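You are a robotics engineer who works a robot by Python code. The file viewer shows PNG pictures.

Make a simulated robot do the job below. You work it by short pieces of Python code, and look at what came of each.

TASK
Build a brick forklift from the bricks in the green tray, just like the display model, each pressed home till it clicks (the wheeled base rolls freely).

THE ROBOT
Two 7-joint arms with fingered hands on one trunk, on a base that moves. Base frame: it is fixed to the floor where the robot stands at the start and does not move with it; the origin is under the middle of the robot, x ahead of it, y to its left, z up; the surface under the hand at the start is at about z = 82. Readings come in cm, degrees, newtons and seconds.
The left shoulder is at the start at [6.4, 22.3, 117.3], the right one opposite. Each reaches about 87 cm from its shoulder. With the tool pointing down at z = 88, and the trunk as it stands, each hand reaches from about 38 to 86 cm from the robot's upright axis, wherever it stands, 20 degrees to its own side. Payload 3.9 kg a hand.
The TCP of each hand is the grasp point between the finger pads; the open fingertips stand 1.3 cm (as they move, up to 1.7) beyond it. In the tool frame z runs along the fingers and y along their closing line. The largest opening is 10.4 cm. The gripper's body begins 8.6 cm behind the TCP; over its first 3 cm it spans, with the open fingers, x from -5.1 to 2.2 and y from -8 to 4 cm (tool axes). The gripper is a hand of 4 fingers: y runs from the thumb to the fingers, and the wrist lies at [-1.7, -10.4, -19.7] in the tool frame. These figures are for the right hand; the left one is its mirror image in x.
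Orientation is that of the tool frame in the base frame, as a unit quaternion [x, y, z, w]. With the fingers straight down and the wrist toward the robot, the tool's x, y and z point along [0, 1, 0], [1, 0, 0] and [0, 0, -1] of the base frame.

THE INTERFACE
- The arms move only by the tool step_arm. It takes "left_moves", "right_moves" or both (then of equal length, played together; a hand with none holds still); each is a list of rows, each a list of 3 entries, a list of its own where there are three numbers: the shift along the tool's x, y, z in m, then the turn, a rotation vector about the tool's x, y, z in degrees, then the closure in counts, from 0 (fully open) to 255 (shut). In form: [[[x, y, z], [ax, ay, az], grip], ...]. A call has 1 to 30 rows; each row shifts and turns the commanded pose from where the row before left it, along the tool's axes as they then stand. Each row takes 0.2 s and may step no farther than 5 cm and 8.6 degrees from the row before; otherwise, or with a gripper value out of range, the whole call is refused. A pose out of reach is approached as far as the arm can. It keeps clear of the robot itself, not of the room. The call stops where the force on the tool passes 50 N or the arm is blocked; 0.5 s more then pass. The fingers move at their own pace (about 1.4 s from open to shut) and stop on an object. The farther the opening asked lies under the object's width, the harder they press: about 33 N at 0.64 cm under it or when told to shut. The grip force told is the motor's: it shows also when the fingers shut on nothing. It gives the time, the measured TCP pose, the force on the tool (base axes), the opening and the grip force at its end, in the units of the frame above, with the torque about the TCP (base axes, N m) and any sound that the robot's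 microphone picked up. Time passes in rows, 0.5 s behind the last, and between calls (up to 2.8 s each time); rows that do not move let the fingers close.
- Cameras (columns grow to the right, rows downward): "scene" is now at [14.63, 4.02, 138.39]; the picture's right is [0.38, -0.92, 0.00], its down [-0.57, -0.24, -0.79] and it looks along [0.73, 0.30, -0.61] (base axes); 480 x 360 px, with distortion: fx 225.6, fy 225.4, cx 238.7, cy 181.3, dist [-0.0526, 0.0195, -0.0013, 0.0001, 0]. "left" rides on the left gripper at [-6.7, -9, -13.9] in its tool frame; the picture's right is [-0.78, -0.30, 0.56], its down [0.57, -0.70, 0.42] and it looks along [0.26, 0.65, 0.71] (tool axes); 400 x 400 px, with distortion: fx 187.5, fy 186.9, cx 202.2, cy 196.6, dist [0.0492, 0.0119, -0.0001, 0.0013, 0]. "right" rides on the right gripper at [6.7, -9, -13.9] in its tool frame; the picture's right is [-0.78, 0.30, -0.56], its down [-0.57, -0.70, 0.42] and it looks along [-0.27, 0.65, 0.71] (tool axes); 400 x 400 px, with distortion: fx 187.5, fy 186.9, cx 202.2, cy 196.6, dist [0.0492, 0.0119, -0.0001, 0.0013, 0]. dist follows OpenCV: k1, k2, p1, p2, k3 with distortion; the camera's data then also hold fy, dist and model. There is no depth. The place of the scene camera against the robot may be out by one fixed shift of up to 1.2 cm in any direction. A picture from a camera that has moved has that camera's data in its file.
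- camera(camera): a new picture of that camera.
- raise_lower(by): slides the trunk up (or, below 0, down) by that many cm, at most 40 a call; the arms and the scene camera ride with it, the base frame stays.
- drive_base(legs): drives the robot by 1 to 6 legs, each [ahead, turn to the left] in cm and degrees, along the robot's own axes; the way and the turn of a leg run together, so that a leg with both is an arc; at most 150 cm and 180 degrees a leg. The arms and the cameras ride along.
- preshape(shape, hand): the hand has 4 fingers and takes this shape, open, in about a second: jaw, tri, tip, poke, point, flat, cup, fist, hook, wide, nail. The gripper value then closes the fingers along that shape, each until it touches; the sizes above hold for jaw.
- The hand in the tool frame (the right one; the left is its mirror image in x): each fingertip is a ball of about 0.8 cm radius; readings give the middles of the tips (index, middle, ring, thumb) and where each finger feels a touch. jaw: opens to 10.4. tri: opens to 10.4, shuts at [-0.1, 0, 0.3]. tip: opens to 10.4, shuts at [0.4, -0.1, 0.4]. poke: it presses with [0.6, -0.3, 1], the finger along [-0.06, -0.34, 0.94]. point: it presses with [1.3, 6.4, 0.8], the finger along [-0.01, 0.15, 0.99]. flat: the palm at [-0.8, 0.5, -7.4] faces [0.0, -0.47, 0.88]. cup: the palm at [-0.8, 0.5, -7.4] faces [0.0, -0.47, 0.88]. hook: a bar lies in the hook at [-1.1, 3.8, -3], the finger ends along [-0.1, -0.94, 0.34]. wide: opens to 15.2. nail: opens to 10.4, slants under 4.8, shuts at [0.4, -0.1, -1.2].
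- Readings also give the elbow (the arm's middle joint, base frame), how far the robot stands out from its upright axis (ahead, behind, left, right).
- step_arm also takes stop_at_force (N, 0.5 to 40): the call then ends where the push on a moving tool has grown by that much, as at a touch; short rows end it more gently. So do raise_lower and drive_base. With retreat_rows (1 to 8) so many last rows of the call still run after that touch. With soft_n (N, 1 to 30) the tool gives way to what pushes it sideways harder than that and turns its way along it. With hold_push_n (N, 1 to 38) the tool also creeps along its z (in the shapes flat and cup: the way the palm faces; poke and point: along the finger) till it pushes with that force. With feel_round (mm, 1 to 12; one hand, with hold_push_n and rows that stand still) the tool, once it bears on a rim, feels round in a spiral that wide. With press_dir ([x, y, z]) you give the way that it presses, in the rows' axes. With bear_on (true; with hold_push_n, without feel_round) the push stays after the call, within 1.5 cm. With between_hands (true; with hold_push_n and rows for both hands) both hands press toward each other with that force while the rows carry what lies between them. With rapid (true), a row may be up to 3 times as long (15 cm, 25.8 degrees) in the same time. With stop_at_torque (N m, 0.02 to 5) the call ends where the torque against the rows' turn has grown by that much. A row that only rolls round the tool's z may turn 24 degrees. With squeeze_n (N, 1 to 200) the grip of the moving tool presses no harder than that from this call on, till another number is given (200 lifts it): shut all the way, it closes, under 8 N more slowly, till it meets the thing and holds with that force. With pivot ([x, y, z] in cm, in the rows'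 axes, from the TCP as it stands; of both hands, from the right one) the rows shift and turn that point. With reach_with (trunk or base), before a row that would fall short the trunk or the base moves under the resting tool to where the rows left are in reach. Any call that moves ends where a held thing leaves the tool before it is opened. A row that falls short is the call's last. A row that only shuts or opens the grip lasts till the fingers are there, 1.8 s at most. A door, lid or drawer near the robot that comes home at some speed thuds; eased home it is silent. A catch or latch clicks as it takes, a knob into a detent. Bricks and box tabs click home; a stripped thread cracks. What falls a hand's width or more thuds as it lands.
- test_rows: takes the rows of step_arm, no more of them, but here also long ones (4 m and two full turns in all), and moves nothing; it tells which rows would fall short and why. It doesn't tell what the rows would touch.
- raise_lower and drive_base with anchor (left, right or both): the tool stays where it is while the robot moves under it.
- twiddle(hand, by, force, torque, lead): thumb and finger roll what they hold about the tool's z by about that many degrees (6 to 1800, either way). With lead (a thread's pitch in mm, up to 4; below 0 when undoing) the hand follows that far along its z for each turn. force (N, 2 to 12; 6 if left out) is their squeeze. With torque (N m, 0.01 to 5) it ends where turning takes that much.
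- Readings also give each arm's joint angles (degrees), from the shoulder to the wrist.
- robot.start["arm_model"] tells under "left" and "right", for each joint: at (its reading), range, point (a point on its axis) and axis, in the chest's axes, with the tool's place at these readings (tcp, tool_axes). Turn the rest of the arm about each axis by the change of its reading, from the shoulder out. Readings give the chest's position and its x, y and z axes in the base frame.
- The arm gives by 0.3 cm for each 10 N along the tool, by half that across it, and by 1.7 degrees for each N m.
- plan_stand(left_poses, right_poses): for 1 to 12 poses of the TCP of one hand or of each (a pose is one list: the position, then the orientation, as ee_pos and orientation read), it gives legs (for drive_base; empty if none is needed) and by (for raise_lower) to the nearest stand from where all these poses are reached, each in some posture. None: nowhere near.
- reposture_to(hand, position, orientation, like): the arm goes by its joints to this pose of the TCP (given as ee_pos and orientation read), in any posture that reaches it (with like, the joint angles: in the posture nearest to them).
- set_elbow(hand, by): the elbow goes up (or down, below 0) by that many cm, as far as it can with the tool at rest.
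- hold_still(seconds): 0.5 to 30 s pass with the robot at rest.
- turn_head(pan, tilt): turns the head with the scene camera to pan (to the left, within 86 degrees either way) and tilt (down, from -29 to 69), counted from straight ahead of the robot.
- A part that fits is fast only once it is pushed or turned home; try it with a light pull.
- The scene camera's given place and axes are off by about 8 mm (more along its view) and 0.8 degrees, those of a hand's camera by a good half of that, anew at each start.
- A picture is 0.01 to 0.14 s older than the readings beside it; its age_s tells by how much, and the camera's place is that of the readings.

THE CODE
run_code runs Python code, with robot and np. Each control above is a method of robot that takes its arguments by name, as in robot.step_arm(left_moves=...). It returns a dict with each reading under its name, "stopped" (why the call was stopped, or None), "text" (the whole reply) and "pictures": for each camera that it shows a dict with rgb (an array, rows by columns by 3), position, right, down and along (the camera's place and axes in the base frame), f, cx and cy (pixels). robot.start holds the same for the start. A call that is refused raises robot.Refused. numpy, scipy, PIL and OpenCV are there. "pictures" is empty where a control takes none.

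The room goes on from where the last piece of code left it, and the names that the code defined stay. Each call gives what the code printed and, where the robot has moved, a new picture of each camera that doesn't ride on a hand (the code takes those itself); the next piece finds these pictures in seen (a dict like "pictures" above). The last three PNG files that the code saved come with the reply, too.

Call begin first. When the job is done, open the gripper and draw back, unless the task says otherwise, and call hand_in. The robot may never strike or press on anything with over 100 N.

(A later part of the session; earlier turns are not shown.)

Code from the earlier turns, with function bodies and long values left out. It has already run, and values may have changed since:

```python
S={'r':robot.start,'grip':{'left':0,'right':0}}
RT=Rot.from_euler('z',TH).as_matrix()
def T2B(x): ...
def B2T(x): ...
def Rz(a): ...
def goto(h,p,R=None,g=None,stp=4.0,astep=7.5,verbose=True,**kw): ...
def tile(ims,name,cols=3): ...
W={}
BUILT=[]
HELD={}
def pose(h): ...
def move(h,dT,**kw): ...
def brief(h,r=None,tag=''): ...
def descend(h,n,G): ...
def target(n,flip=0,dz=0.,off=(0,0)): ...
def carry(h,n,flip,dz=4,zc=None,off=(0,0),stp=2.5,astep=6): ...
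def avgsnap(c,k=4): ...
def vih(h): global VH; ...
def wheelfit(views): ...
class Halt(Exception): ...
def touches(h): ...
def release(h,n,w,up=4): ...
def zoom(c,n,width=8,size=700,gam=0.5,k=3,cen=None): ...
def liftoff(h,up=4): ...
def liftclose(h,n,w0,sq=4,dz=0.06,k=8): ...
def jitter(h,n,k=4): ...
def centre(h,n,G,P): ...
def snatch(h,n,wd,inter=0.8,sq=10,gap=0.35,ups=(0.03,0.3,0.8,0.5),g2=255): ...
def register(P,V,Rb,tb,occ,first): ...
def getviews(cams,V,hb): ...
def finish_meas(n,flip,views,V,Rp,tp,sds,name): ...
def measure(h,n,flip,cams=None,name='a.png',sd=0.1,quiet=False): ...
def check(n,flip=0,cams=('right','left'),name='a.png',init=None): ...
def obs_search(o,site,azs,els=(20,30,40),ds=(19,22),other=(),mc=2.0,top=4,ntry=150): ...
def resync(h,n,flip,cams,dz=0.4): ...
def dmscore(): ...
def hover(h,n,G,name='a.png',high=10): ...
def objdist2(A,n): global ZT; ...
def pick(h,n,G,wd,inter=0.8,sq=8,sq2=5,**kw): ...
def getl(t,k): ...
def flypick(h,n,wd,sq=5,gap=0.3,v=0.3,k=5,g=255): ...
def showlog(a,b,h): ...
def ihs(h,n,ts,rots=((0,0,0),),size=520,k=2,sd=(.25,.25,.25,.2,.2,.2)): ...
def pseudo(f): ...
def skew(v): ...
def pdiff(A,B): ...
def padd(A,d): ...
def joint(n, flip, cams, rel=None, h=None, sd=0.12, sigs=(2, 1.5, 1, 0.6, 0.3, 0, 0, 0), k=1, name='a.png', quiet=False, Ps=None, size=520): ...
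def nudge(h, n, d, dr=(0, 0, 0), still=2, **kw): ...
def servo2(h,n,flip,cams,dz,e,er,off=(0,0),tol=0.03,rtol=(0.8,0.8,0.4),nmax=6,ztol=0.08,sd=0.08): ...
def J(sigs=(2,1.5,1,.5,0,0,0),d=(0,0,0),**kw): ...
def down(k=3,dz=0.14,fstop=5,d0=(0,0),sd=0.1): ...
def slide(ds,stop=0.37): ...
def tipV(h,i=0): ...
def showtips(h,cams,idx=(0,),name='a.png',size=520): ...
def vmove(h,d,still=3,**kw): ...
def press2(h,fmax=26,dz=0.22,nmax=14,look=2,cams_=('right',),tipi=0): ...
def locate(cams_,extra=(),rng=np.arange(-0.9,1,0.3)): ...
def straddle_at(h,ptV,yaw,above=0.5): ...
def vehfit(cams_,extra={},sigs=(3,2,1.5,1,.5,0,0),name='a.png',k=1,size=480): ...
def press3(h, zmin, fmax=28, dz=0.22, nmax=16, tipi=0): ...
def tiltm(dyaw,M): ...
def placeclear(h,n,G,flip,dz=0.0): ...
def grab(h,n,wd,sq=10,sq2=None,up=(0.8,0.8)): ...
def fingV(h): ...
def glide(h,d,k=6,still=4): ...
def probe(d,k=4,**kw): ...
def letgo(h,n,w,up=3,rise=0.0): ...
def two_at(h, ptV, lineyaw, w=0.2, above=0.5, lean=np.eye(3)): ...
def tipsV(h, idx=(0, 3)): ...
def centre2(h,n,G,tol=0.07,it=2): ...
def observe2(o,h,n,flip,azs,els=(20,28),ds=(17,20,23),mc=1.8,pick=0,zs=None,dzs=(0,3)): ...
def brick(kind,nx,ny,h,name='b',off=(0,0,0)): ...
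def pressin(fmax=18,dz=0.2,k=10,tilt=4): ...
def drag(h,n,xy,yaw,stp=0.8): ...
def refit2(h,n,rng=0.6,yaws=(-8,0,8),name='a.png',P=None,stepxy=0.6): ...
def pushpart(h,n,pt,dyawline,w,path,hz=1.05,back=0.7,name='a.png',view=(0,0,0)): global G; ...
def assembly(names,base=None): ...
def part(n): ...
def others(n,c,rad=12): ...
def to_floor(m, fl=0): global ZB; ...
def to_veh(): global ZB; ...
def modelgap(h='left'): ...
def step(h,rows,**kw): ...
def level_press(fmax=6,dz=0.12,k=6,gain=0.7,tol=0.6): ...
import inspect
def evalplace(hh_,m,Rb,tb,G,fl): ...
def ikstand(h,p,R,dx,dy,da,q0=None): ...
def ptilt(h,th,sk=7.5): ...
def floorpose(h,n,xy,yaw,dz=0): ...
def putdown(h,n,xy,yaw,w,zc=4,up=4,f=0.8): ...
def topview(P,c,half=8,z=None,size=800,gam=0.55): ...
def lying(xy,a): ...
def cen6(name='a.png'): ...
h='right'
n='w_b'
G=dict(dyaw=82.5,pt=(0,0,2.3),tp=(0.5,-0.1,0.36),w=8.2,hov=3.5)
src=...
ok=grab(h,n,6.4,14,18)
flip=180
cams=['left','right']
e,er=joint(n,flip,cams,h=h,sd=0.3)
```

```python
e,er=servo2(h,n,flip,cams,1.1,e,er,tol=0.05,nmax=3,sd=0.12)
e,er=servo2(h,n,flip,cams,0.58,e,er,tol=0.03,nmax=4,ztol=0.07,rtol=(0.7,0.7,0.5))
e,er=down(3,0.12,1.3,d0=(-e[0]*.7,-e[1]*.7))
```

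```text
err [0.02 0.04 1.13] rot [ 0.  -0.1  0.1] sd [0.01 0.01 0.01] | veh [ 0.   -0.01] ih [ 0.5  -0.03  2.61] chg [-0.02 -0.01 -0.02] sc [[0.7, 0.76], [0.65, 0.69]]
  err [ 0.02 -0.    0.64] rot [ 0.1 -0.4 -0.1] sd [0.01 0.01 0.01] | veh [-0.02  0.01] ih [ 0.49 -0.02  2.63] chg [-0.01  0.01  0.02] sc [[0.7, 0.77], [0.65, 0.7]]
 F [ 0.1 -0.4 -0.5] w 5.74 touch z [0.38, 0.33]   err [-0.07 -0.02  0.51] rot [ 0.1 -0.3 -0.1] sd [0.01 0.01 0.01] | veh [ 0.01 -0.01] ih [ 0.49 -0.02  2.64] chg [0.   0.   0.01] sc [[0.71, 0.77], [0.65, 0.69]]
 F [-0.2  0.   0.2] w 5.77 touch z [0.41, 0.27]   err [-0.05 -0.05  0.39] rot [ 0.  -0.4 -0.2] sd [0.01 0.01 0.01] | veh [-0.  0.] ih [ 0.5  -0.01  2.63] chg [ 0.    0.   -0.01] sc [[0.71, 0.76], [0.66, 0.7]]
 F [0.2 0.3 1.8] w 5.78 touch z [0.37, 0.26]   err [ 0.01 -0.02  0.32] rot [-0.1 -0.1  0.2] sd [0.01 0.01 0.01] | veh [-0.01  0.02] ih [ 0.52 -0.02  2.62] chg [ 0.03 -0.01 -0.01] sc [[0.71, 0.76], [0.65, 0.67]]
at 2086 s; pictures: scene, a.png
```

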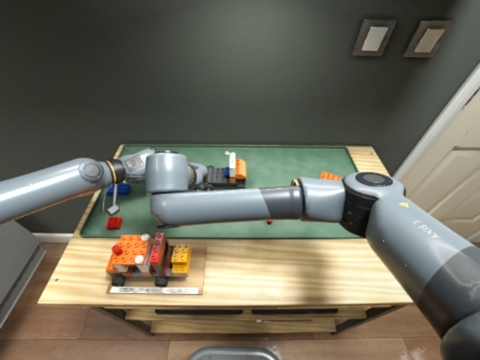

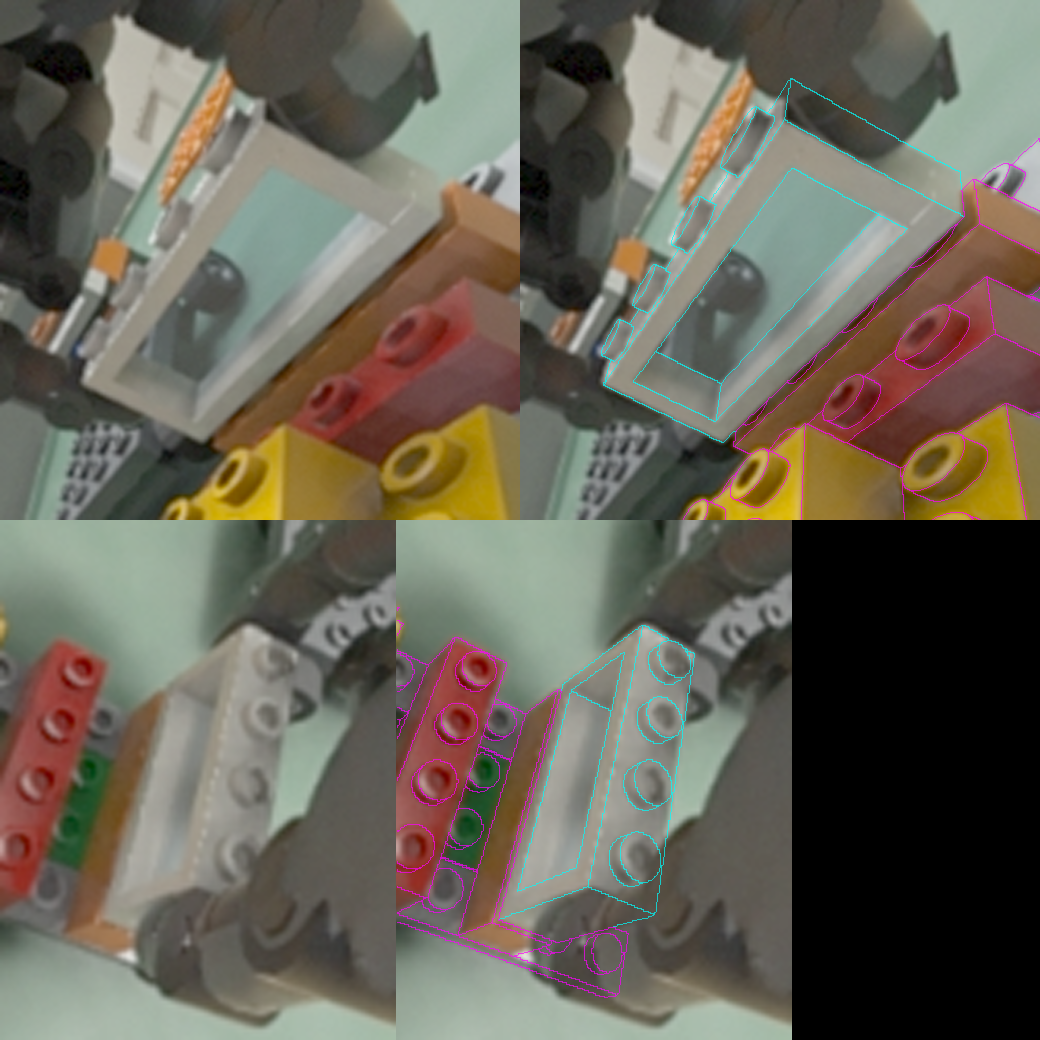

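```python
e,er=level_press(fmax=14,dz=0.15,k=10,tol=0.8)
```

```text
F [-0.4 -0.1  3.9] dr [ 0.  0. -0.] w 5.78   err [ 0.02 -0.02  0.31] rot [-0.1  0.4  0.1] sd [0.01 0.01 0.01] | veh [-0.   -0.01] ih [ 0.51 -0.01  2.59] chg [-0.01  0.01 -0.02] sc [[0.71, 0.76], [0.65, 0.67]]
 F [ 0.1 -1.   5.6] dr [ 0. -0. -0.] w 5.77   err [ 0.02 -0.02  0.29] rot [-0.4  0.4  0.3] sd [0.01 0.01 0.01] | veh [-0.  0.] ih [0.49 0.01 2.58] chg [-0.02  0.02 -0.02] sc [[0.71, 0.76], [0.66, 0.68]]
 F [ 0.2 -1.3  7.2] dr [ 0. -0. -0.] w 5.77   err [ 0.01 -0.02  0.26] rot [-0.4 -0.1  0.3] sd [0.01 0.01 0.01] | veh [ 0.03 -0.17] ih [0.49 0.   2.56] chg [ 0.01 -0.   -0.02] sc [[0.71, 0.76], [0.65, 0.68]]
 F [-0.1 -0.2  9.1] dr [ 0.  0. -0.] w 5.77   err [ 0.01 -0.01  0.25] rot [-0.2  0.9  0.2] sd [0.01 0.01 0.01] | veh [-0.   -0.01] ih [0.45 0.   2.54] chg [-0.04 -0.   -0.01] sc [[0.71, 0.75], [0.65, 0.67]]
 F [-0.1 -1.5  8.8] dr [ 0.  -0.6 -0. ] w 5.77   err [-0.02 -0.03  0.02] rot [-0.4  0.2  0.3] sd [0.02 0.01 0.01] | veh [0.   0.01] ih [0.47 0.03 2.54] chg [0.01 0.03 0.  ] sc [[0.71, 0.76], [0.65, 0.68]]
  EXTRA {'heard': 'click'}
 F [ 0.3 -0.6  9.6] dr [ 0. -0. -0.] w 5.77 click  err [-0.01 -0.01 -0.03] rot [-0.1  0.   0. ] sd [0.01 0.01 0.01] | veh [ 0.01 -0.01] ih [ 0.48 -0.    2.52] chg [ 0.02 -0.03 -0.02] sc [[0.71, 0.75], [0.65, 0.68]]
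at 2093 s; pictures: scene, a.png
```

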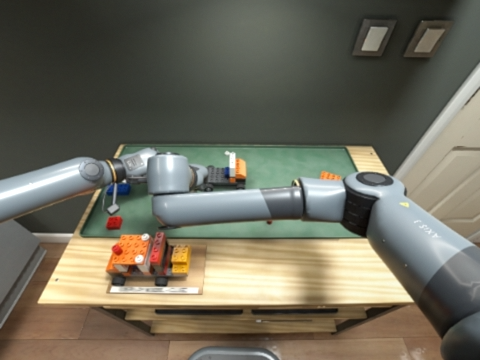

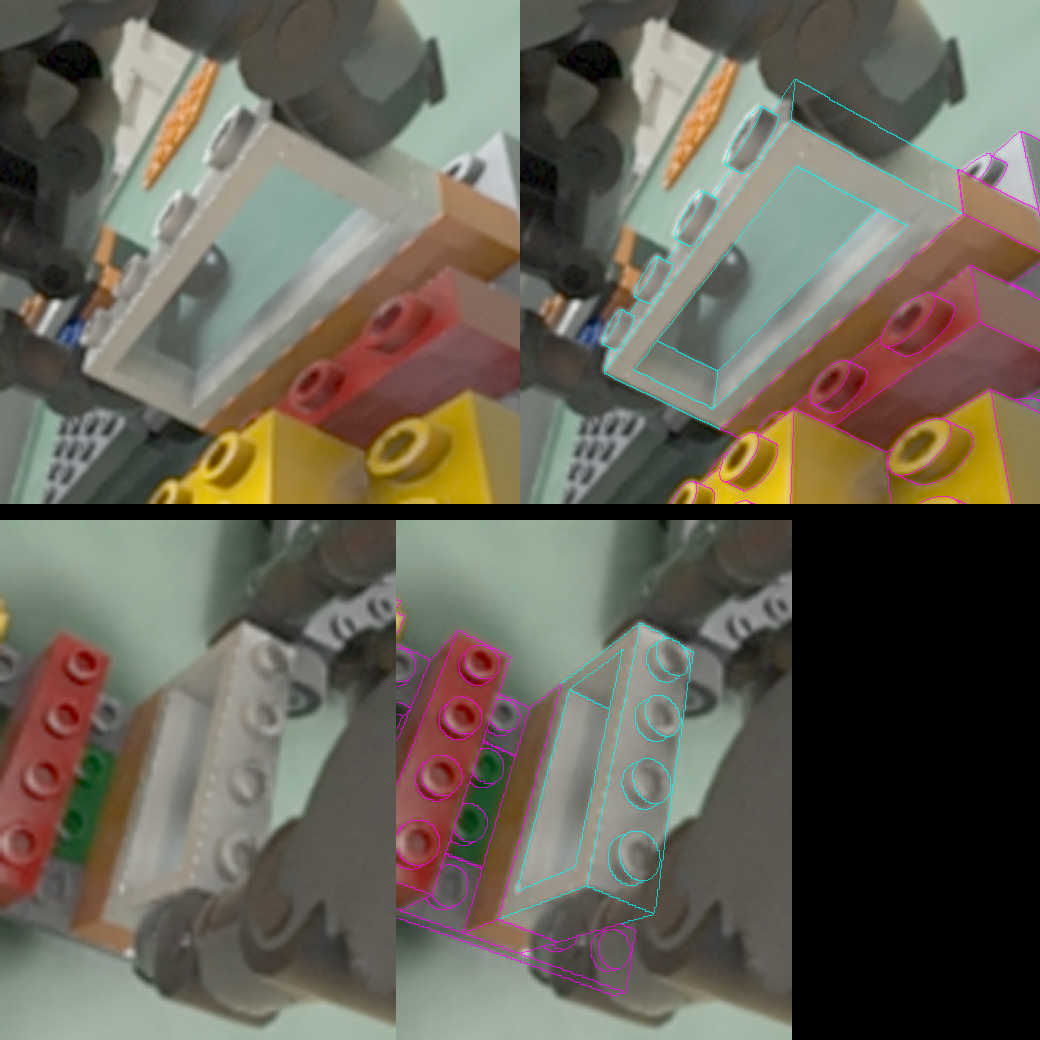

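```python
letgo(h,n,7.8,up=6);BUILT.append(n)
goto('left',pose('left')[0]+T2B([0,7,9]),verbose=False,stop_at_force=5)
goto('right',pose('right')[0]+T2B([0,0,5]),verbose=False,stop_at_force=5)
n='kwin';W[n]=(RT@Rz(14),W[n][1])
G=dict(dyaw=82.5,pt=(0,0,2.3),tp=(0.5,-0.1,0.36),w=8.2,hov=3.5)
P=hover(h,n,G,high=8,name='b.png')
```

```text
T [72.18 12.67 87.68] F [-0.2 -0.5  1.3] M [ 0.01 -0.04 -0.01] w 5.77 gf 18.4 tips [[0.96, 3.47, 0.38], [-1.14, -0.21, -5.63], [0.02, -3.82, 0.4]] {'mean force': [0.25, -0.32, 0.89], 'touch': [[0.87, 3.07, 0.42], None, None, [0.05, -3.18, 0.35]]} 
  opened T [72.18 12.67 87.65] F [ 0.6  0.7 -0.9] M [-0.01  0.    0.02] w 7.79 gf 0.0 tips [[1.03, 4.62, 0.36], [-1.1, -0.39, -4.5], [0.0, -4.81, 0.22]] {'mean force': [0.08, 0.23, -0.1]} 
hover [ 76.09 -24.05  85.16] yaw 96 [ 43.  61. -43.  88. 107. -77. -71.] 0.0 38 other arm 44.5 forearm (np.float64(14.00651919480697), 'kwin')
refit kwin [ 75.64 -24.38  82.5 ] yaw 13.0 moved [ 0.04 -0.17  0.  ] -1.0 [0.52]
  clearance at grasp (np.float64(1.4000000000000057), 'floor') excl. floor (2.6, 'roof') x range low 73.8 77.5 y -30.0 -18.8
at 2120 s; pictures: scene, b.png
```

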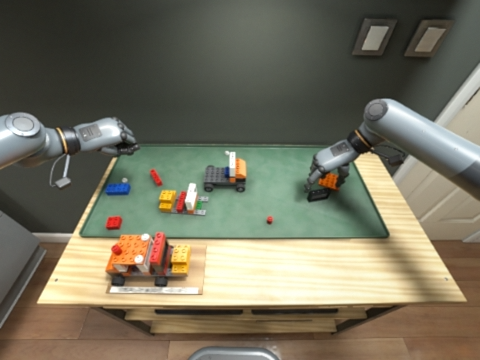

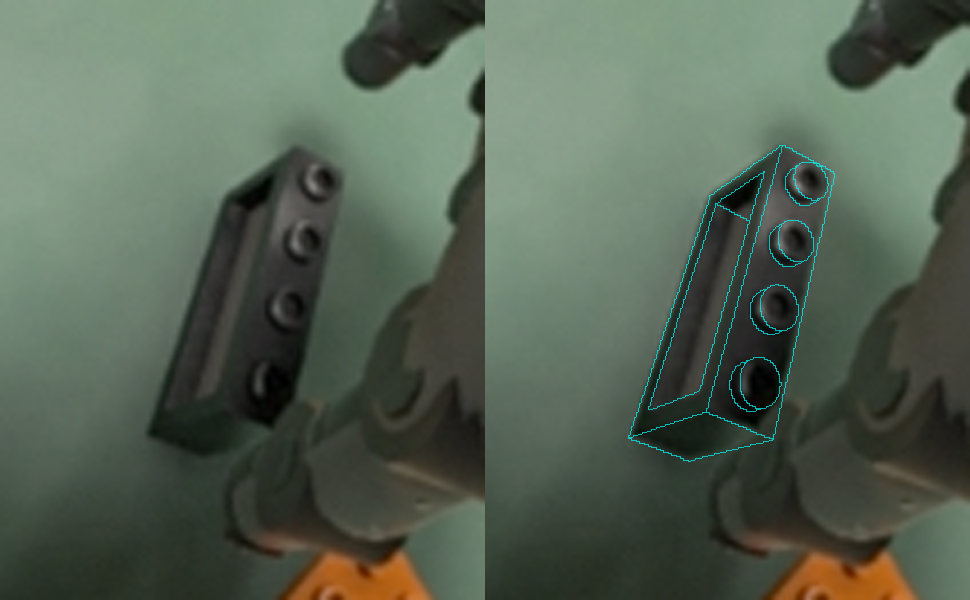

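```python
P=descend(h,n,G)
centre2(h,n,G,it=2,tol=0.06);brief(h)
tile([zoom(h,n,width=12,size=500,cen=W[n][1]+[0,0,2])],'b.png',1)
ok=grab(h,n,6.4,14,18)
if ok: tile([ihs(h,n,[HELD[n][2]],size=500)],'a.png',1)
```

```text
T [ 76.05 -24.3   85.15] F [0.1 0.4 0.2] M [ 0.02  0.02 -0.03] w 8.18 gf 0.2 tips [[1.06, 4.66, 0.41], [-1.1, -0.39, -4.5], [-0.04, -4.99, 0.31]] {'mean force': [0.04, 0.3, -0.06]} 
in tool [ 0.37 -0.04  0.3 ] want (0.5, -0.1, 0.36) dyaw -0.3 [0.45]
  off [-0.21  0.21  0.16] z 82.29 dyaw -0.5 [0.48]
  off [-0.06 -0.    0.11] z 82.21 dyaw -0.4 [0.48]
 T [ 76.26 -24.17  85.1 ] F [0.  0.6 0. ] M [0.02 0.02 0.03] w 8.18 gf 0.1 tips [[1.06, 4.66, 0.41], [-1.1, -0.39, -4.5], [-0.04, -4.99, 0.31]] {'mean force': [0.25, 0.32, -0.12]} 
  shut T [ 76.25 -24.19  85.1 ] F [ 0.7  0.2 -1.1] M [-0.01  0.01 -0.03] w 5.85 gf 14.1 tips [[1.1, 3.51, 0.43], [-1.1, -0.22, -5.08], [-0.15, -3.85, 0.27]] {'touch': [[0.86, 3.0, 0.4], None, None, [-0.11, -3.29, 0.24]]} 
  lift T [ 76.42 -24.18  86.81] F [0.2 1.1 0.3] M [-0.01  0.    0.01] w 5.85 gf 14.2 tips [[1.1, 3.51, 0.43], [-1.02, -0.21, -5.68], [-0.07, -3.92, 0.34]] {'touch': [[0.92, 3.01, 0.31], None, None, [-0.04, -3.28, 0.29]]} 
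  held T [ 76.4  -24.17  86.79] F [-0.4  0.3 -0.5] M [ 0.    0.   -0.01] w 5.77 gf 17.7 tips [[1.1, 3.51, 0.43], [-1.02, -0.21, -5.68], [-0.17, -3.79, 0.27]] {'mean force': [-0.02, -0.1, -0.13], 'touch': [[0.92, 2.95, 0.43], None, None, [-0.17, -3.29, 0.23]]} 
  ih 0.45 [ 0.47 -0.24  2.54] [ 1.  -0.6 -0.4] z 84.13
at 2128 s; pictures: scene, b.png, a.png
```

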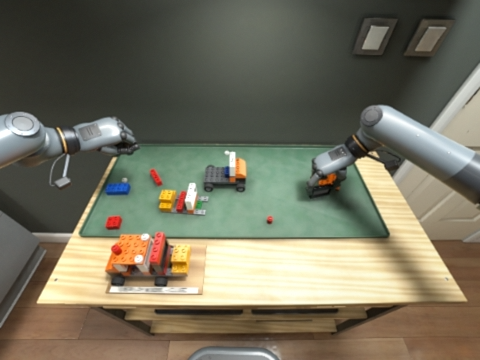

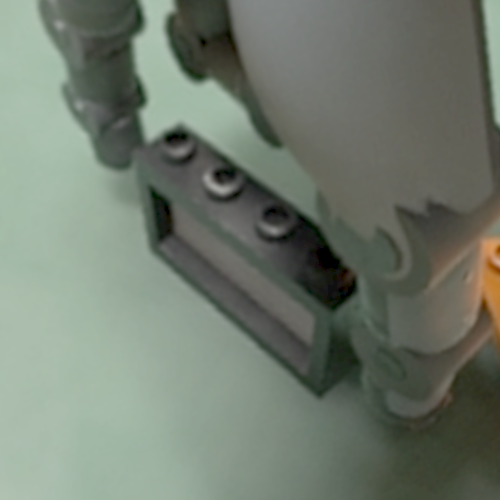

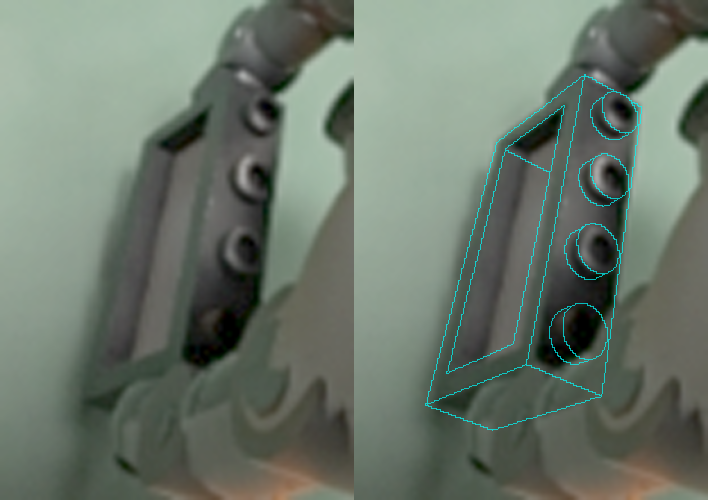

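```python
flip=180
move(h,[0,0,11],verbose=False,stp=3)
carry(h,n,flip,dz=7,zc=98);print('gap',modelgap(h),B2T(S['r']['right_elbow']))
out=vehfit(['right'],sigs=(3,2,1.5,1,.5,0,0),name=None)
carry(h,n,flip,dz=2.5,zc=88);print('gap',modelgap(h),B2T(S['r']['right_elbow']))
O=observe2('left',h,n,flip,azs=(115,125,135),els=(20,28,35),ds=(18,21,24),zs=0.8)
cams=['left','right']
out=vehfit(cams,sigs=(4,3,2,1.5,1,.5,0,0),name=None)
e,er=joint(n,flip,cams,h=h,sd=0.3)
```

```text
carry to [72.49 15.7  94.6 ] yaw -11 [ 85.  16. -83.  96.  48. -93. 111.] 0.0 22
  to other arm 7.6
 T [72.55 15.59 94.57] F [-0.2  0.1 -0.2] M [-0.03  0.    0.  ] w 5.76 gf 18.1 tips [[1.1, 3.51, 0.43], [-1.02, -0.21, -5.68], [0.0, -3.79, 0.23]] {'mean force': [-0.12, -0.17, 0.02], 'touch': [[0.91, 2.96, 0.33], None, None, [0.09, -3.3, 0.37]]} 
gap 8.826387470120315 [ 56.92 -18.73 110.71]
  veh right [72.22 10.56 82.5 ] yaw 87.1 [0.64]
carry to [72.6  15.63 90.1 ] yaw -11 [ 80.  14. -85.  94.  42. -91. 110.] 0.0 24
  to other arm 6.3
 T [72.64 15.55 90.12] F [-0.4  0.   0.2] M [-0.02  0.03 -0.02] w 5.74 gf 17.8 tips [[1.1, 3.51, 0.43], [-1.02, -0.21, -5.68], [-0.11, -3.75, 0.33]] {'mean force': [-0.08, -0.55, -0.61], 'touch': [[0.94, 3.0, 0.37], None, None, [0.05, -3.29, 0.29]]} 
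gap 7.421289477197718 [ 56.26 -19.11 109.52]
[81.6 24.9 88.5] (115, 20, 18, 0.5, -0.45) hand 4.8 obj 3.8 [ 10.  65. -20. 109.  99. -24. -67.] 35
[80.4 27.5 89.5] (115, 20, 21, 0.5, -0.45) hand 6.2 obj 4.3 [  4.  63. -11. 110. 102. -30. -71.] 34
[81.4 23.7 91.4] (115, 20, 18, 0.5, -0.45) hand 2.8 obj 4.2 [  5.  60. -13. 113.  98. -26. -82.] 31
obs [81.72 24.84 88.5 ] elbow [ 36.18  49.51 110.64]
  veh left [72.06 10.81 82.5 ] yaw 87.3 [0.69]
  veh right [72.2  10.66 82.5 ] yaw 87.0 [0.58]
  err [-0.24 -0.33  2.4 ] rot [-1.7 -0.7  1.4] sd [0.02 0.01 0.01] | veh [-0.09 -0.02] ih [0.34 0.09 2.85] chg [-0.13  0.33  0.31] sc [[0.71, 0.63], [0.53, 0.34]]
at 2147 s; pictures: scene, a.png
```

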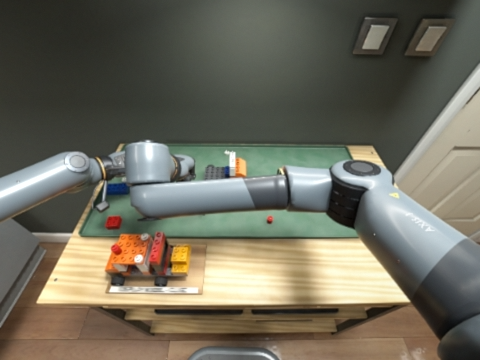

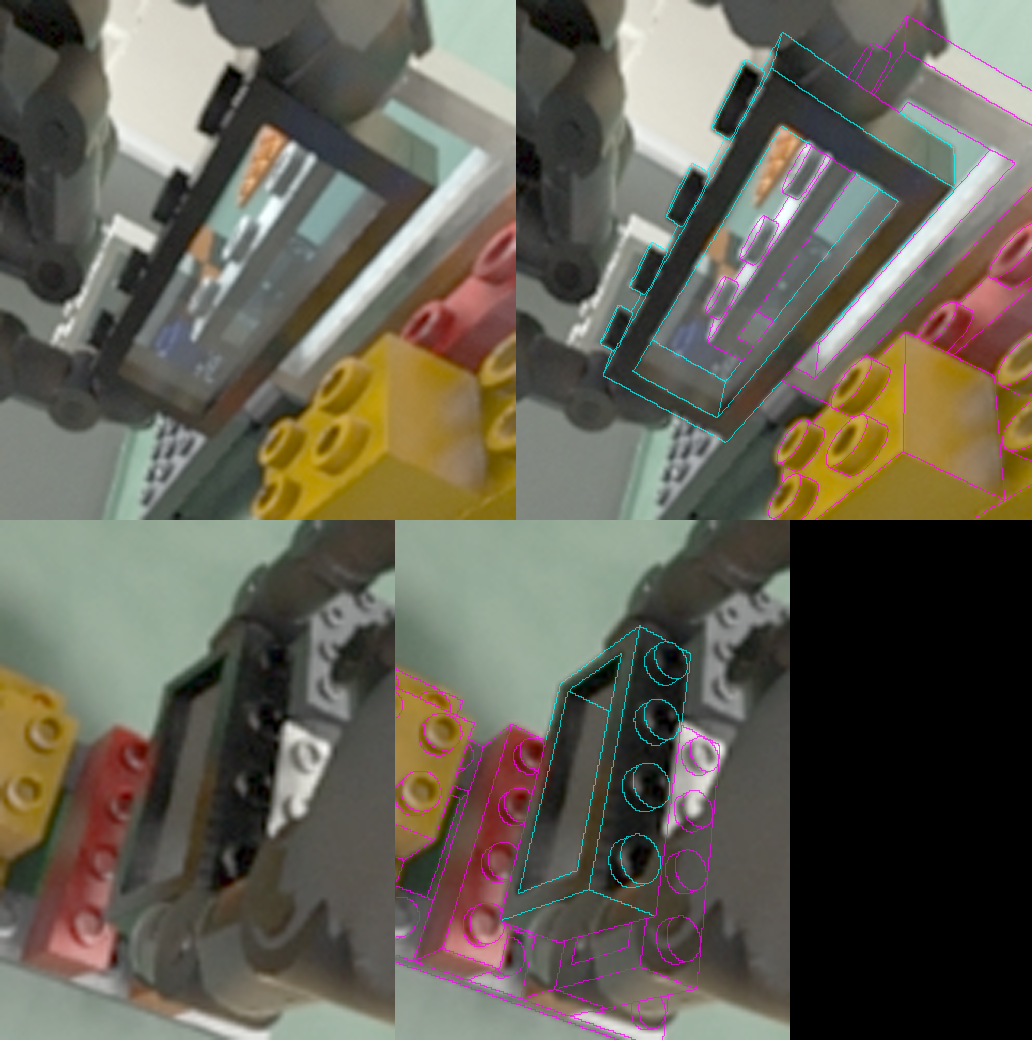

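```python
e,er=servo2(h,n,flip,cams,1.1,e,er,tol=0.05,nmax=3,sd=0.12)
e,er=servo2(h,n,flip,cams,0.58,e,er,tol=0.03,nmax=4,ztol=0.07,rtol=(0.7,0.7,0.5))
e,er=J(k=4,sigs=(1,.5,0,0,0))
```

```text
err [0.11 0.06 1.18] rot [-0.3  0.3 -0.1] sd [0.02 0.01 0.01] | veh [0.02 0.  ] ih [ 0.43 -0.01  2.75] chg [ 0.09 -0.1  -0.1 ] sc [[0.7, 0.59], [0.58, 0.38]]
  err [0.06 0.01 1.14] rot [-0.3  0.  -0.1] sd [0.02 0.01 0.01] | veh [ 0.01 -0.  ] ih [ 0.47 -0.04  2.69] chg [ 0.04 -0.03 -0.06] sc [[0.71, 0.61], [0.59, 0.38]]
  err [-0.01 -0.01  1.12] rot [-0.4 -0.2  0.1] sd [0.02 0.01 0.01] | veh [-0.  0.] ih [ 0.48 -0.04  2.68] chg [ 0.02 -0.   -0.01] sc [[0.71, 0.61], [0.59, 0.37]]
  err [0.01 0.05 0.65] rot [-0.6  1.9 -0.5] sd [0.02 0.01 0.01] | veh [-0.03 -0.  ] ih [ 0.44 -0.06  2.61] chg [-0.04 -0.02 -0.07] sc [[0.71, 0.58], [0.6, 0.39]]
  err [ 0.01 -0.04  0.62] rot [-0.2 -0.2  0.1] sd [0.01 0.01 0.01] | veh [0. 0.] ih [ 0.46 -0.09  2.61] chg [ 0.02 -0.03 -0.01] sc [[0.71, 0.58], [0.61, 0.4]]
  err [0.   0.03 0.6 ] rot [-0.4 -0.2  0.1] sd [0.01 0.01 0.01] | veh [0. 0.] ih [ 0.47 -0.08  2.59] chg [ 0.01  0.01 -0.01] sc [[0.71, 0.59], [0.61, 0.4]]
  err [-0.01  0.03  0.61] rot [-0.5  0.2  0. ] sd [0.01 0.01 0.01] | veh [-0. -0.] ih [ 0.46 -0.08  2.58] chg [-0.01 -0.   -0.02] sc [[0.72, 0.59], [0.61, 0.4]]
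at 2152 s; pictures: scene, a.png
```

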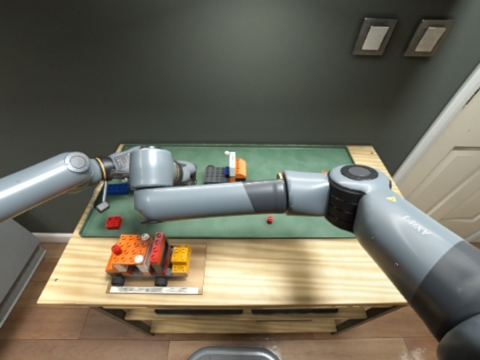

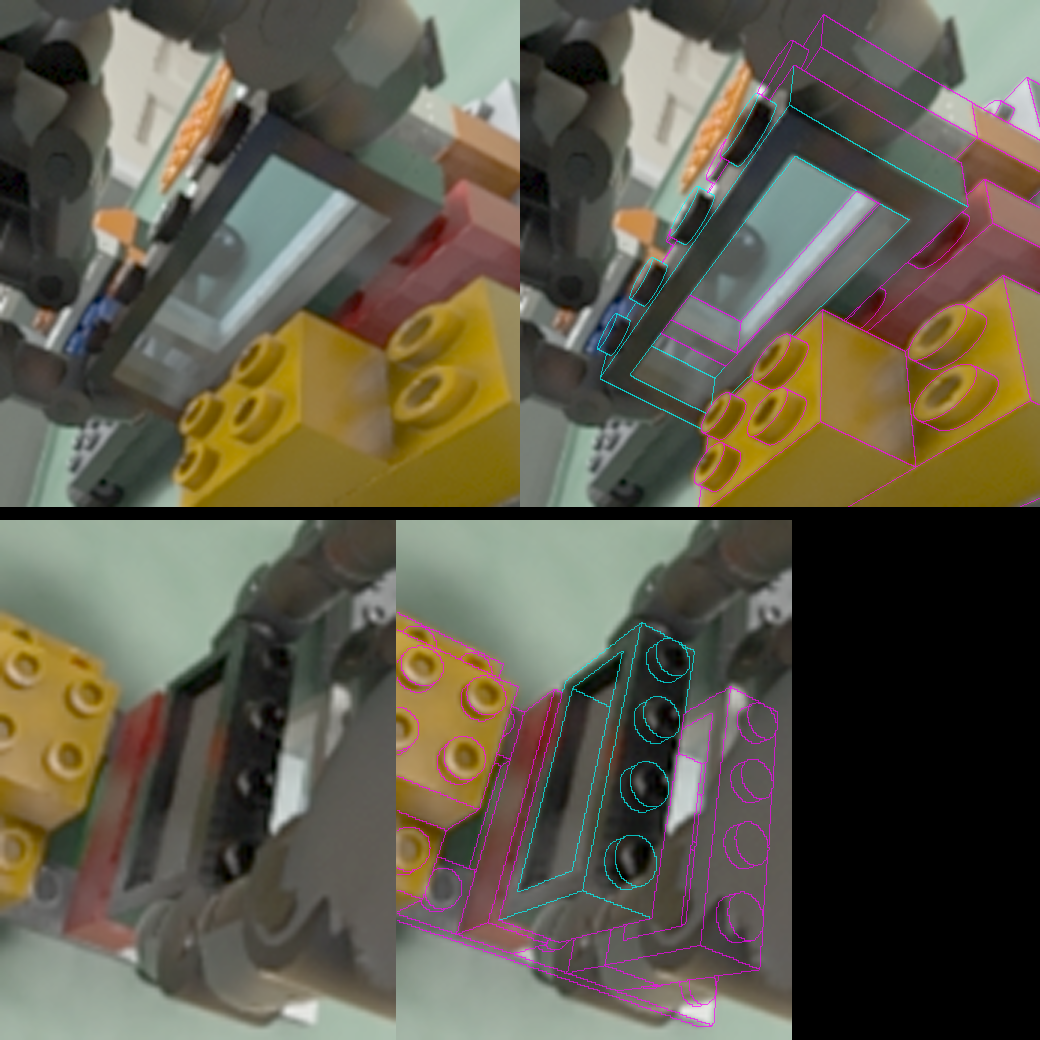

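```python
e,er=down(4,0.11,1.3,d0=(0,-0.02))
```

```text
F [ 0.4 -0.  -0.1] w 5.73 touch z [0.36, 0.3]   err [0.04 0.01 0.46] rot [-0.4 -0.4  0.1] sd [0.02 0.01 0.01] | veh [-0.01  0.01] ih [ 0.48 -0.08  2.6 ] chg [ 0.02 -0.    0.02] sc [[0.71, 0.6], [0.61, 0.4]]
 F [0.5 0.1 1.6] w 5.73 touch z [0.42, 0.26]   err [0.03 0.   0.4 ] rot [-0.4 -1.8  0.6] sd [0.02 0.01 0.01] | veh [0. 0.] ih [ 0.53 -0.08  2.6 ] chg [0.05 0.   0.  ] sc [[0.71, 0.61], [0.62, 0.39]]
at 2155 s; pictures: scene, a.png
```

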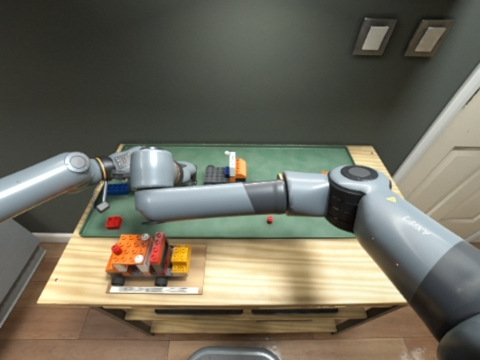

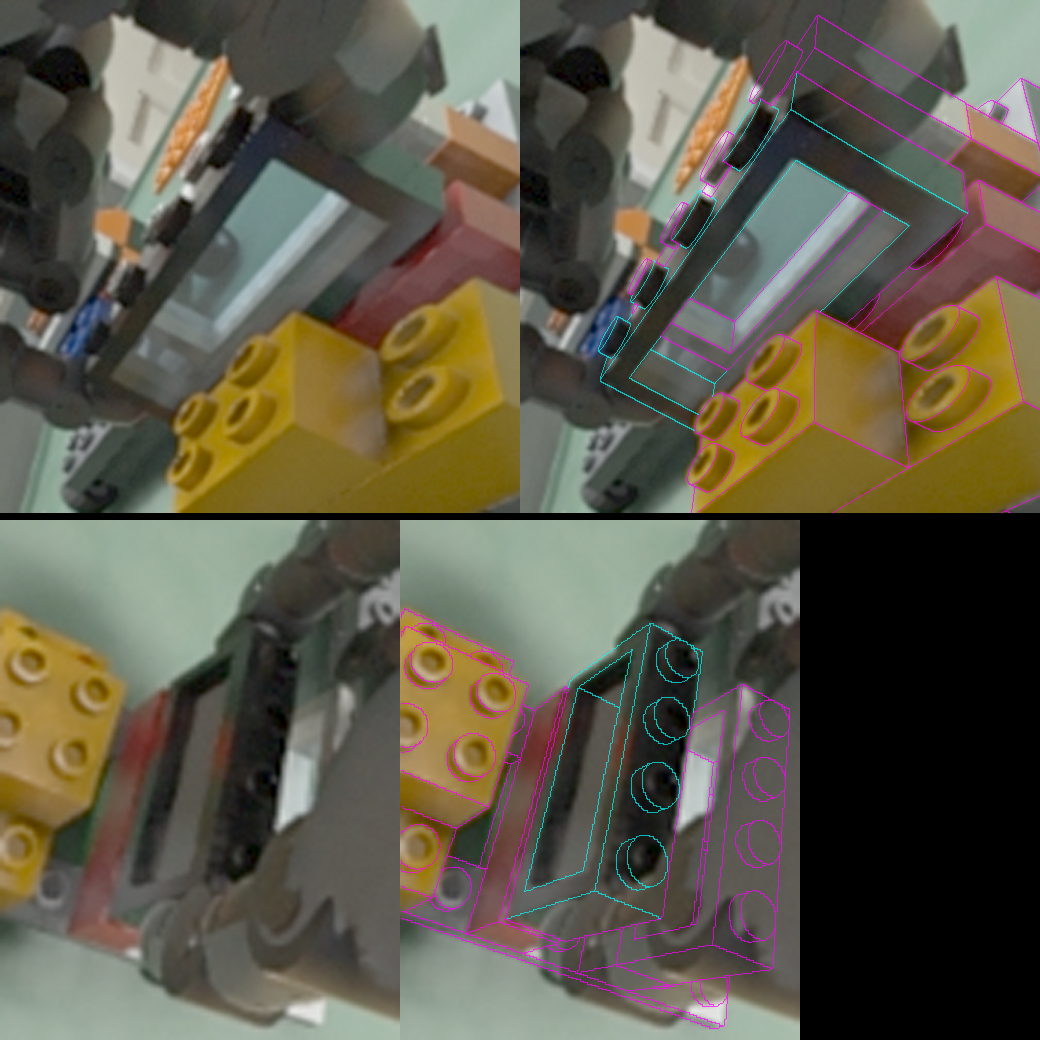

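```python
im=zoom('left',n,width=5,size=700,cen=target(n)[1]+W['base'][0]@[0,2.4,0.2],gam=0.45,k=5);tile([im],'b.png',1)
e,er=probe([-0.1,0,0.0],k=3,sd=0.1)
e,er=probe([0.05,0.1,0.0],k=3,sd=0.1)
e,er=probe([0,-0.2,0.0],k=3,sd=0.1)
```

```text
[-0.1, 0, 0.0] F [0.7 0.4 1.7] w 5.73   err [ 0.04 -0.    0.37] rot [-0.1 -3.2  0.9] sd [0.02 0.01 0.01] | veh [-0.  0.] ih [ 0.56 -0.08  2.64] chg [0.02 0.   0.04] sc [[0.71, 0.63], [0.61, 0.38]]
[0.05, 0.1, 0.0] F [ 0.3 -0.9  1. ] w 5.73   err [ 0.05 -0.    0.35] rot [-0.  -3.1  1.1] sd [0.02 0.01 0.01] | veh [-0.02  0.03] ih [ 0.54 -0.05  2.69] chg [-0.02  0.03  0.06] sc [[0.71, 0.62], [0.61, 0.37]]
[0, -0.2, 0.0] F [-0.2  1.1  0.8] w 5.74   err [ 0.08 -0.01  0.37] rot [-0.4 -2.4  1.1] sd [0.02 0.01 0.01] | veh [-0.05 -0.19] ih [ 0.52 -0.06  2.67] chg [-0.02 -0.02 -0.02] sc [[0.7, 0.57], [0.62, 0.36]]
at 2160 s; pictures: scene, b.png, a.png
```

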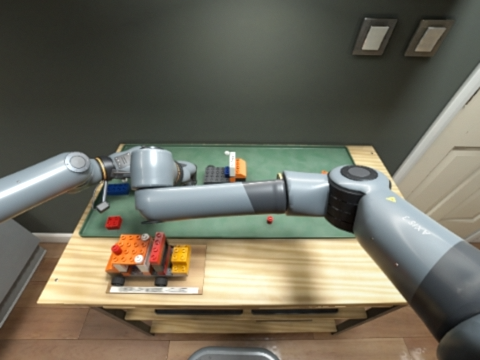

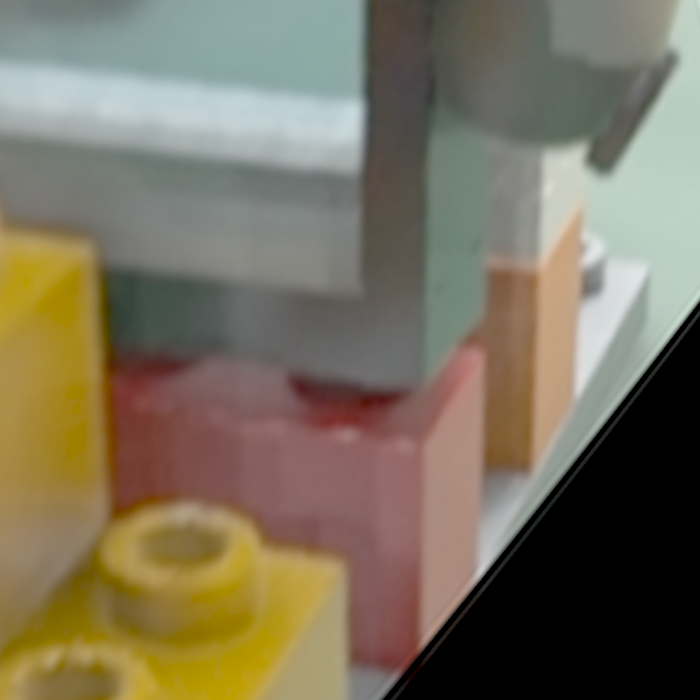

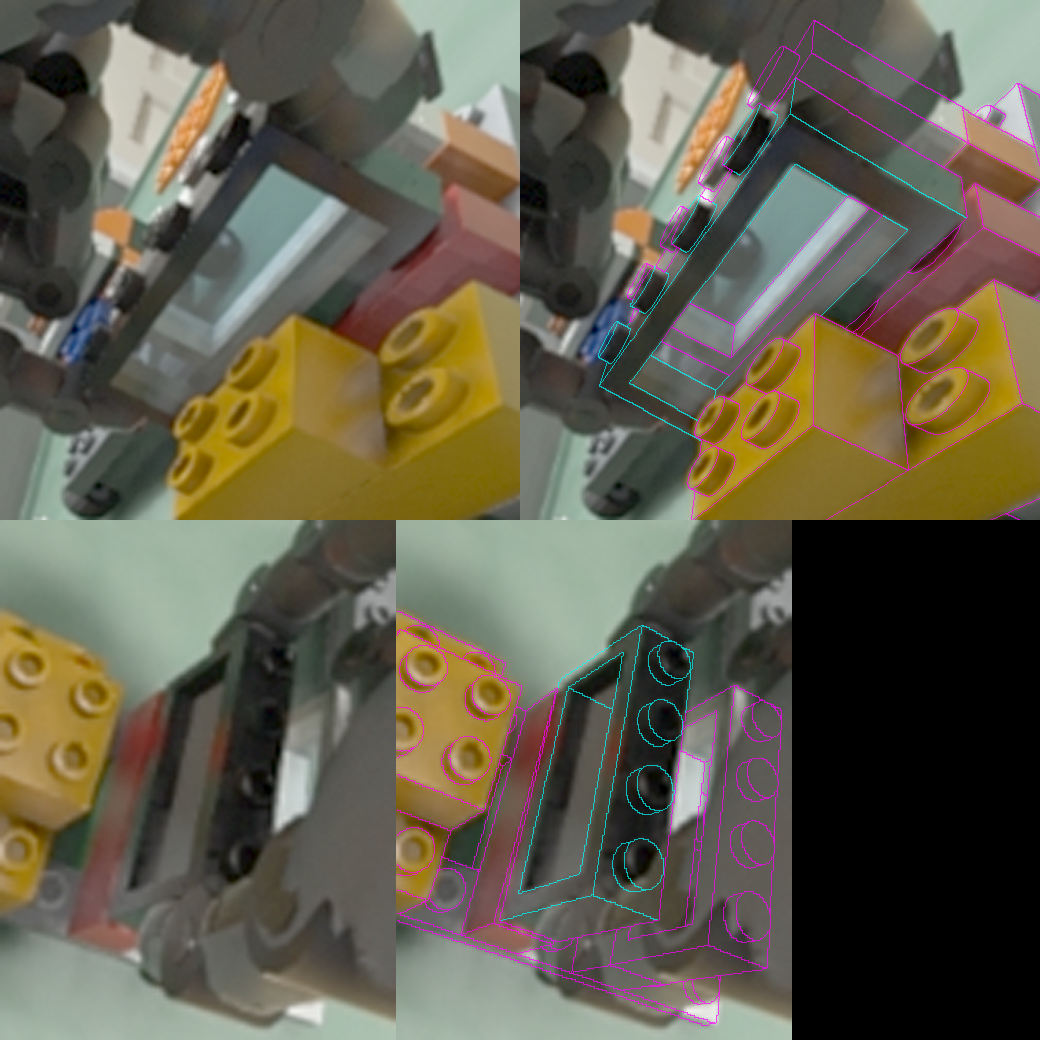

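```python
e,er=probe([0.09,0.06,-0.05],k=3,sd=0.1)
e,er=level_press(fmax=14,dz=0.15,k=10,tol=0.9)
```

```text
[0.09, 0.06, -0.05] F [0.1 0.2 2.2] w 5.76   err [ 0.06 -0.    0.37] rot [-0.2 -1.2  0.7] sd [0.02 0.01 0.01] | veh [-0.01  0.01] ih [ 0.49 -0.05  2.66] chg [-0.03  0.01 -0.01] sc [[0.72, 0.62], [0.61, 0.36]]
 F [-0.4  0.2  5. ] dr [ 0.   0.9 -0. ] w 5.76   err [ 0.05 -0.    0.35] rot [-0.1 -0.1  0.6] sd [0.02 0.01 0.01] | veh [0.01 0.  ] ih [ 0.47 -0.05  2.63] chg [-0.02  0.   -0.03] sc [[0.71, 0.61], [0.61, 0.36]]
 F [-0.1 -0.7  6.1] dr [ 0.  0. -0.] w 5.74   err [0.05 0.   0.33] rot [-0.3  0.9  0.6] sd [0.02 0.01 0.01] | veh [-0.01  0.  ] ih [ 0.43 -0.03  2.63] chg [-0.04  0.02 -0.  ] sc [[0.71, 0.6], [0.6, 0.38]]
 F [-0.3  0.5  8. ] dr [ 0. -0. -0.] w 5.74   err [ 0.06 -0.    0.33] rot [-0.3  1.3  0.7] sd [0.02 0.01 0.01] | veh [-0.16 -0.05] ih [ 0.42 -0.04  2.59] chg [-0.   -0.01 -0.04] sc [[0.71, 0.6], [0.61, 0.38]]
 F [-0.1  0.4  9.6] dr [ 0.  -0.9 -0. ] w 5.74   err [ 0.03 -0.    0.3 ] rot [-0.1  1.8  0.6] sd [0.02 0.01 0.01] | veh [ 0. -0.] ih [ 0.35 -0.04  2.57] chg [-0.07  0.   -0.02] sc [[0.71, 0.59], [0.61, 0.39]]
 F [-0.5 -0.3  8.4] dr [ 0.  -1.3 -0. ] w 5.73   err [-0.12 -0.03  0.21] rot [-1.2  4.1  0.8] sd [0.02 0.01 0.01] | veh [0. 0.] ih [0.24 0.03 2.44] chg [-0.11  0.06 -0.14] sc [[0.7, 0.54], [0.63, 0.4]]
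 F [ 0.7 -0.2 10.6] dr [ 0.8 -2.  -0. ] w 5.73   err [-0.11 -0.04  0.16] rot [-1.   3.5  0.9] sd [0.02 0.01 0.01] | veh [ 0. -0.] ih [0.19 0.05 2.46] chg [-0.05  0.03  0.03] sc [[0.7, 0.56], [0.63, 0.41]]
  EXTRA {'heard': 'click'}
 F [ 2.  -0.2 12.1] dr [ 0.7 -2.  -0. ] w 5.73 click  err [-0.08 -0.03  0.11] rot [-0.7  1.9  0.9] sd [0.02 0.01 0.01] | veh [0. 0.] ih [0.21 0.05 2.46] chg [ 0.02 -0.01 -0.  ] sc [[0.7, 0.59], [0.64, 0.45]]
at 2169 s; pictures: scene, a.png
```

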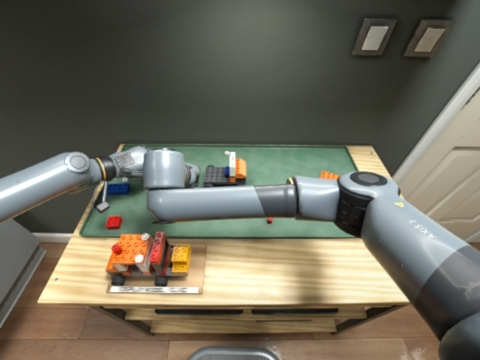

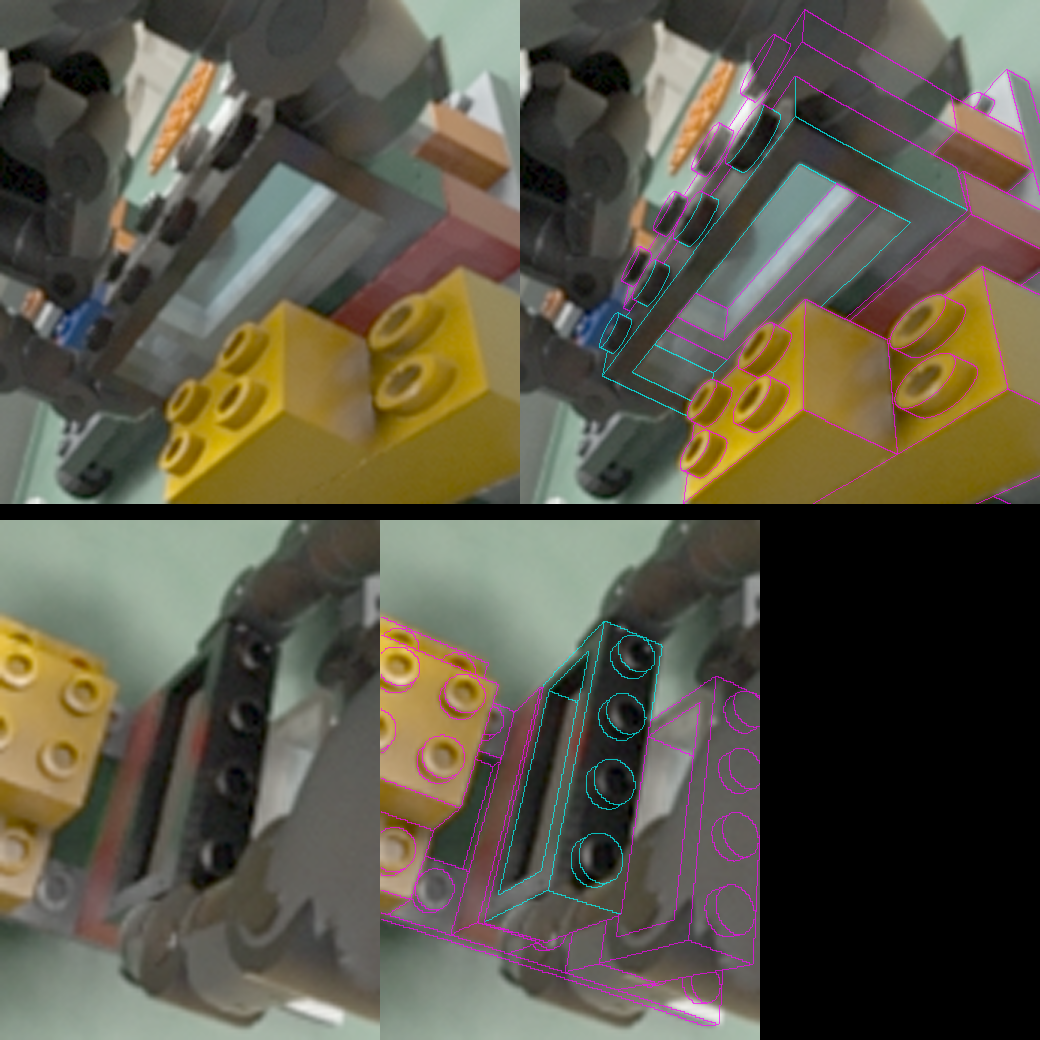

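```python
r=glide(h,[0.12,0,0.1],k=2,still=4);brief(h)
letgo(h,n,7.8,up=6);BUILT.append(n)
im=zoom('left',n,width=9,size=700,cen=target(n)[1]+W['base'][0]@[0,1.5,1],gam=0.45,k=5);tile([im],'b.png',1)
out=vehfit(['left','right'],name='a.png')
```

```text
T [72.69 15.61 87.36] F [ 0.5  0.4 11.6] M [ 0.04 -0.17  0.04] w 5.71 gf 18.2 tips [[0.95, 3.43, 0.46], [-1.02, -0.21, -5.68], [-0.04, -3.91, 0.37]] {'mean force': [-0.44, 0.25, 10.95], 'touch': [[0.89, 2.96, 0.4], None, None, [0.11, -3.33, 0.33]]} 
 T [72.75 15.58 87.74] F [1.3 0.3 1.8] M [-0.03 -0.16 -0.05] w 5.71 gf 17.6 tips [[0.98, 3.49, 0.41], [-1.02, -0.21, -5.68], [-0.04, -3.76, 0.31]] {'mean force': [0.68, 0.29, 1.31], 'touch': [[0.86, 3.06, 0.39], None, None, [0.06, -3.28, 0.21]]} 
  opened T [72.62 15.74 87.36] F [ 0.1  0.5 -0.3] M [0.   0.   0.03] w 7.7 gf 0.1 tips [[1.05, 4.58, 0.37], [-1.09, -0.35, -4.67], [-0.06, -4.81, 0.32]] {'mean force': [-0.08, 0.07, -0.17]} 
  veh left [72.21 10.63 82.5 ] yaw 87.7 [0.69]
  veh right [72.23 10.6  82.5 ] yaw 87.4 [0.56]
at 2182 s; pictures: scene, b.png, a.png
```

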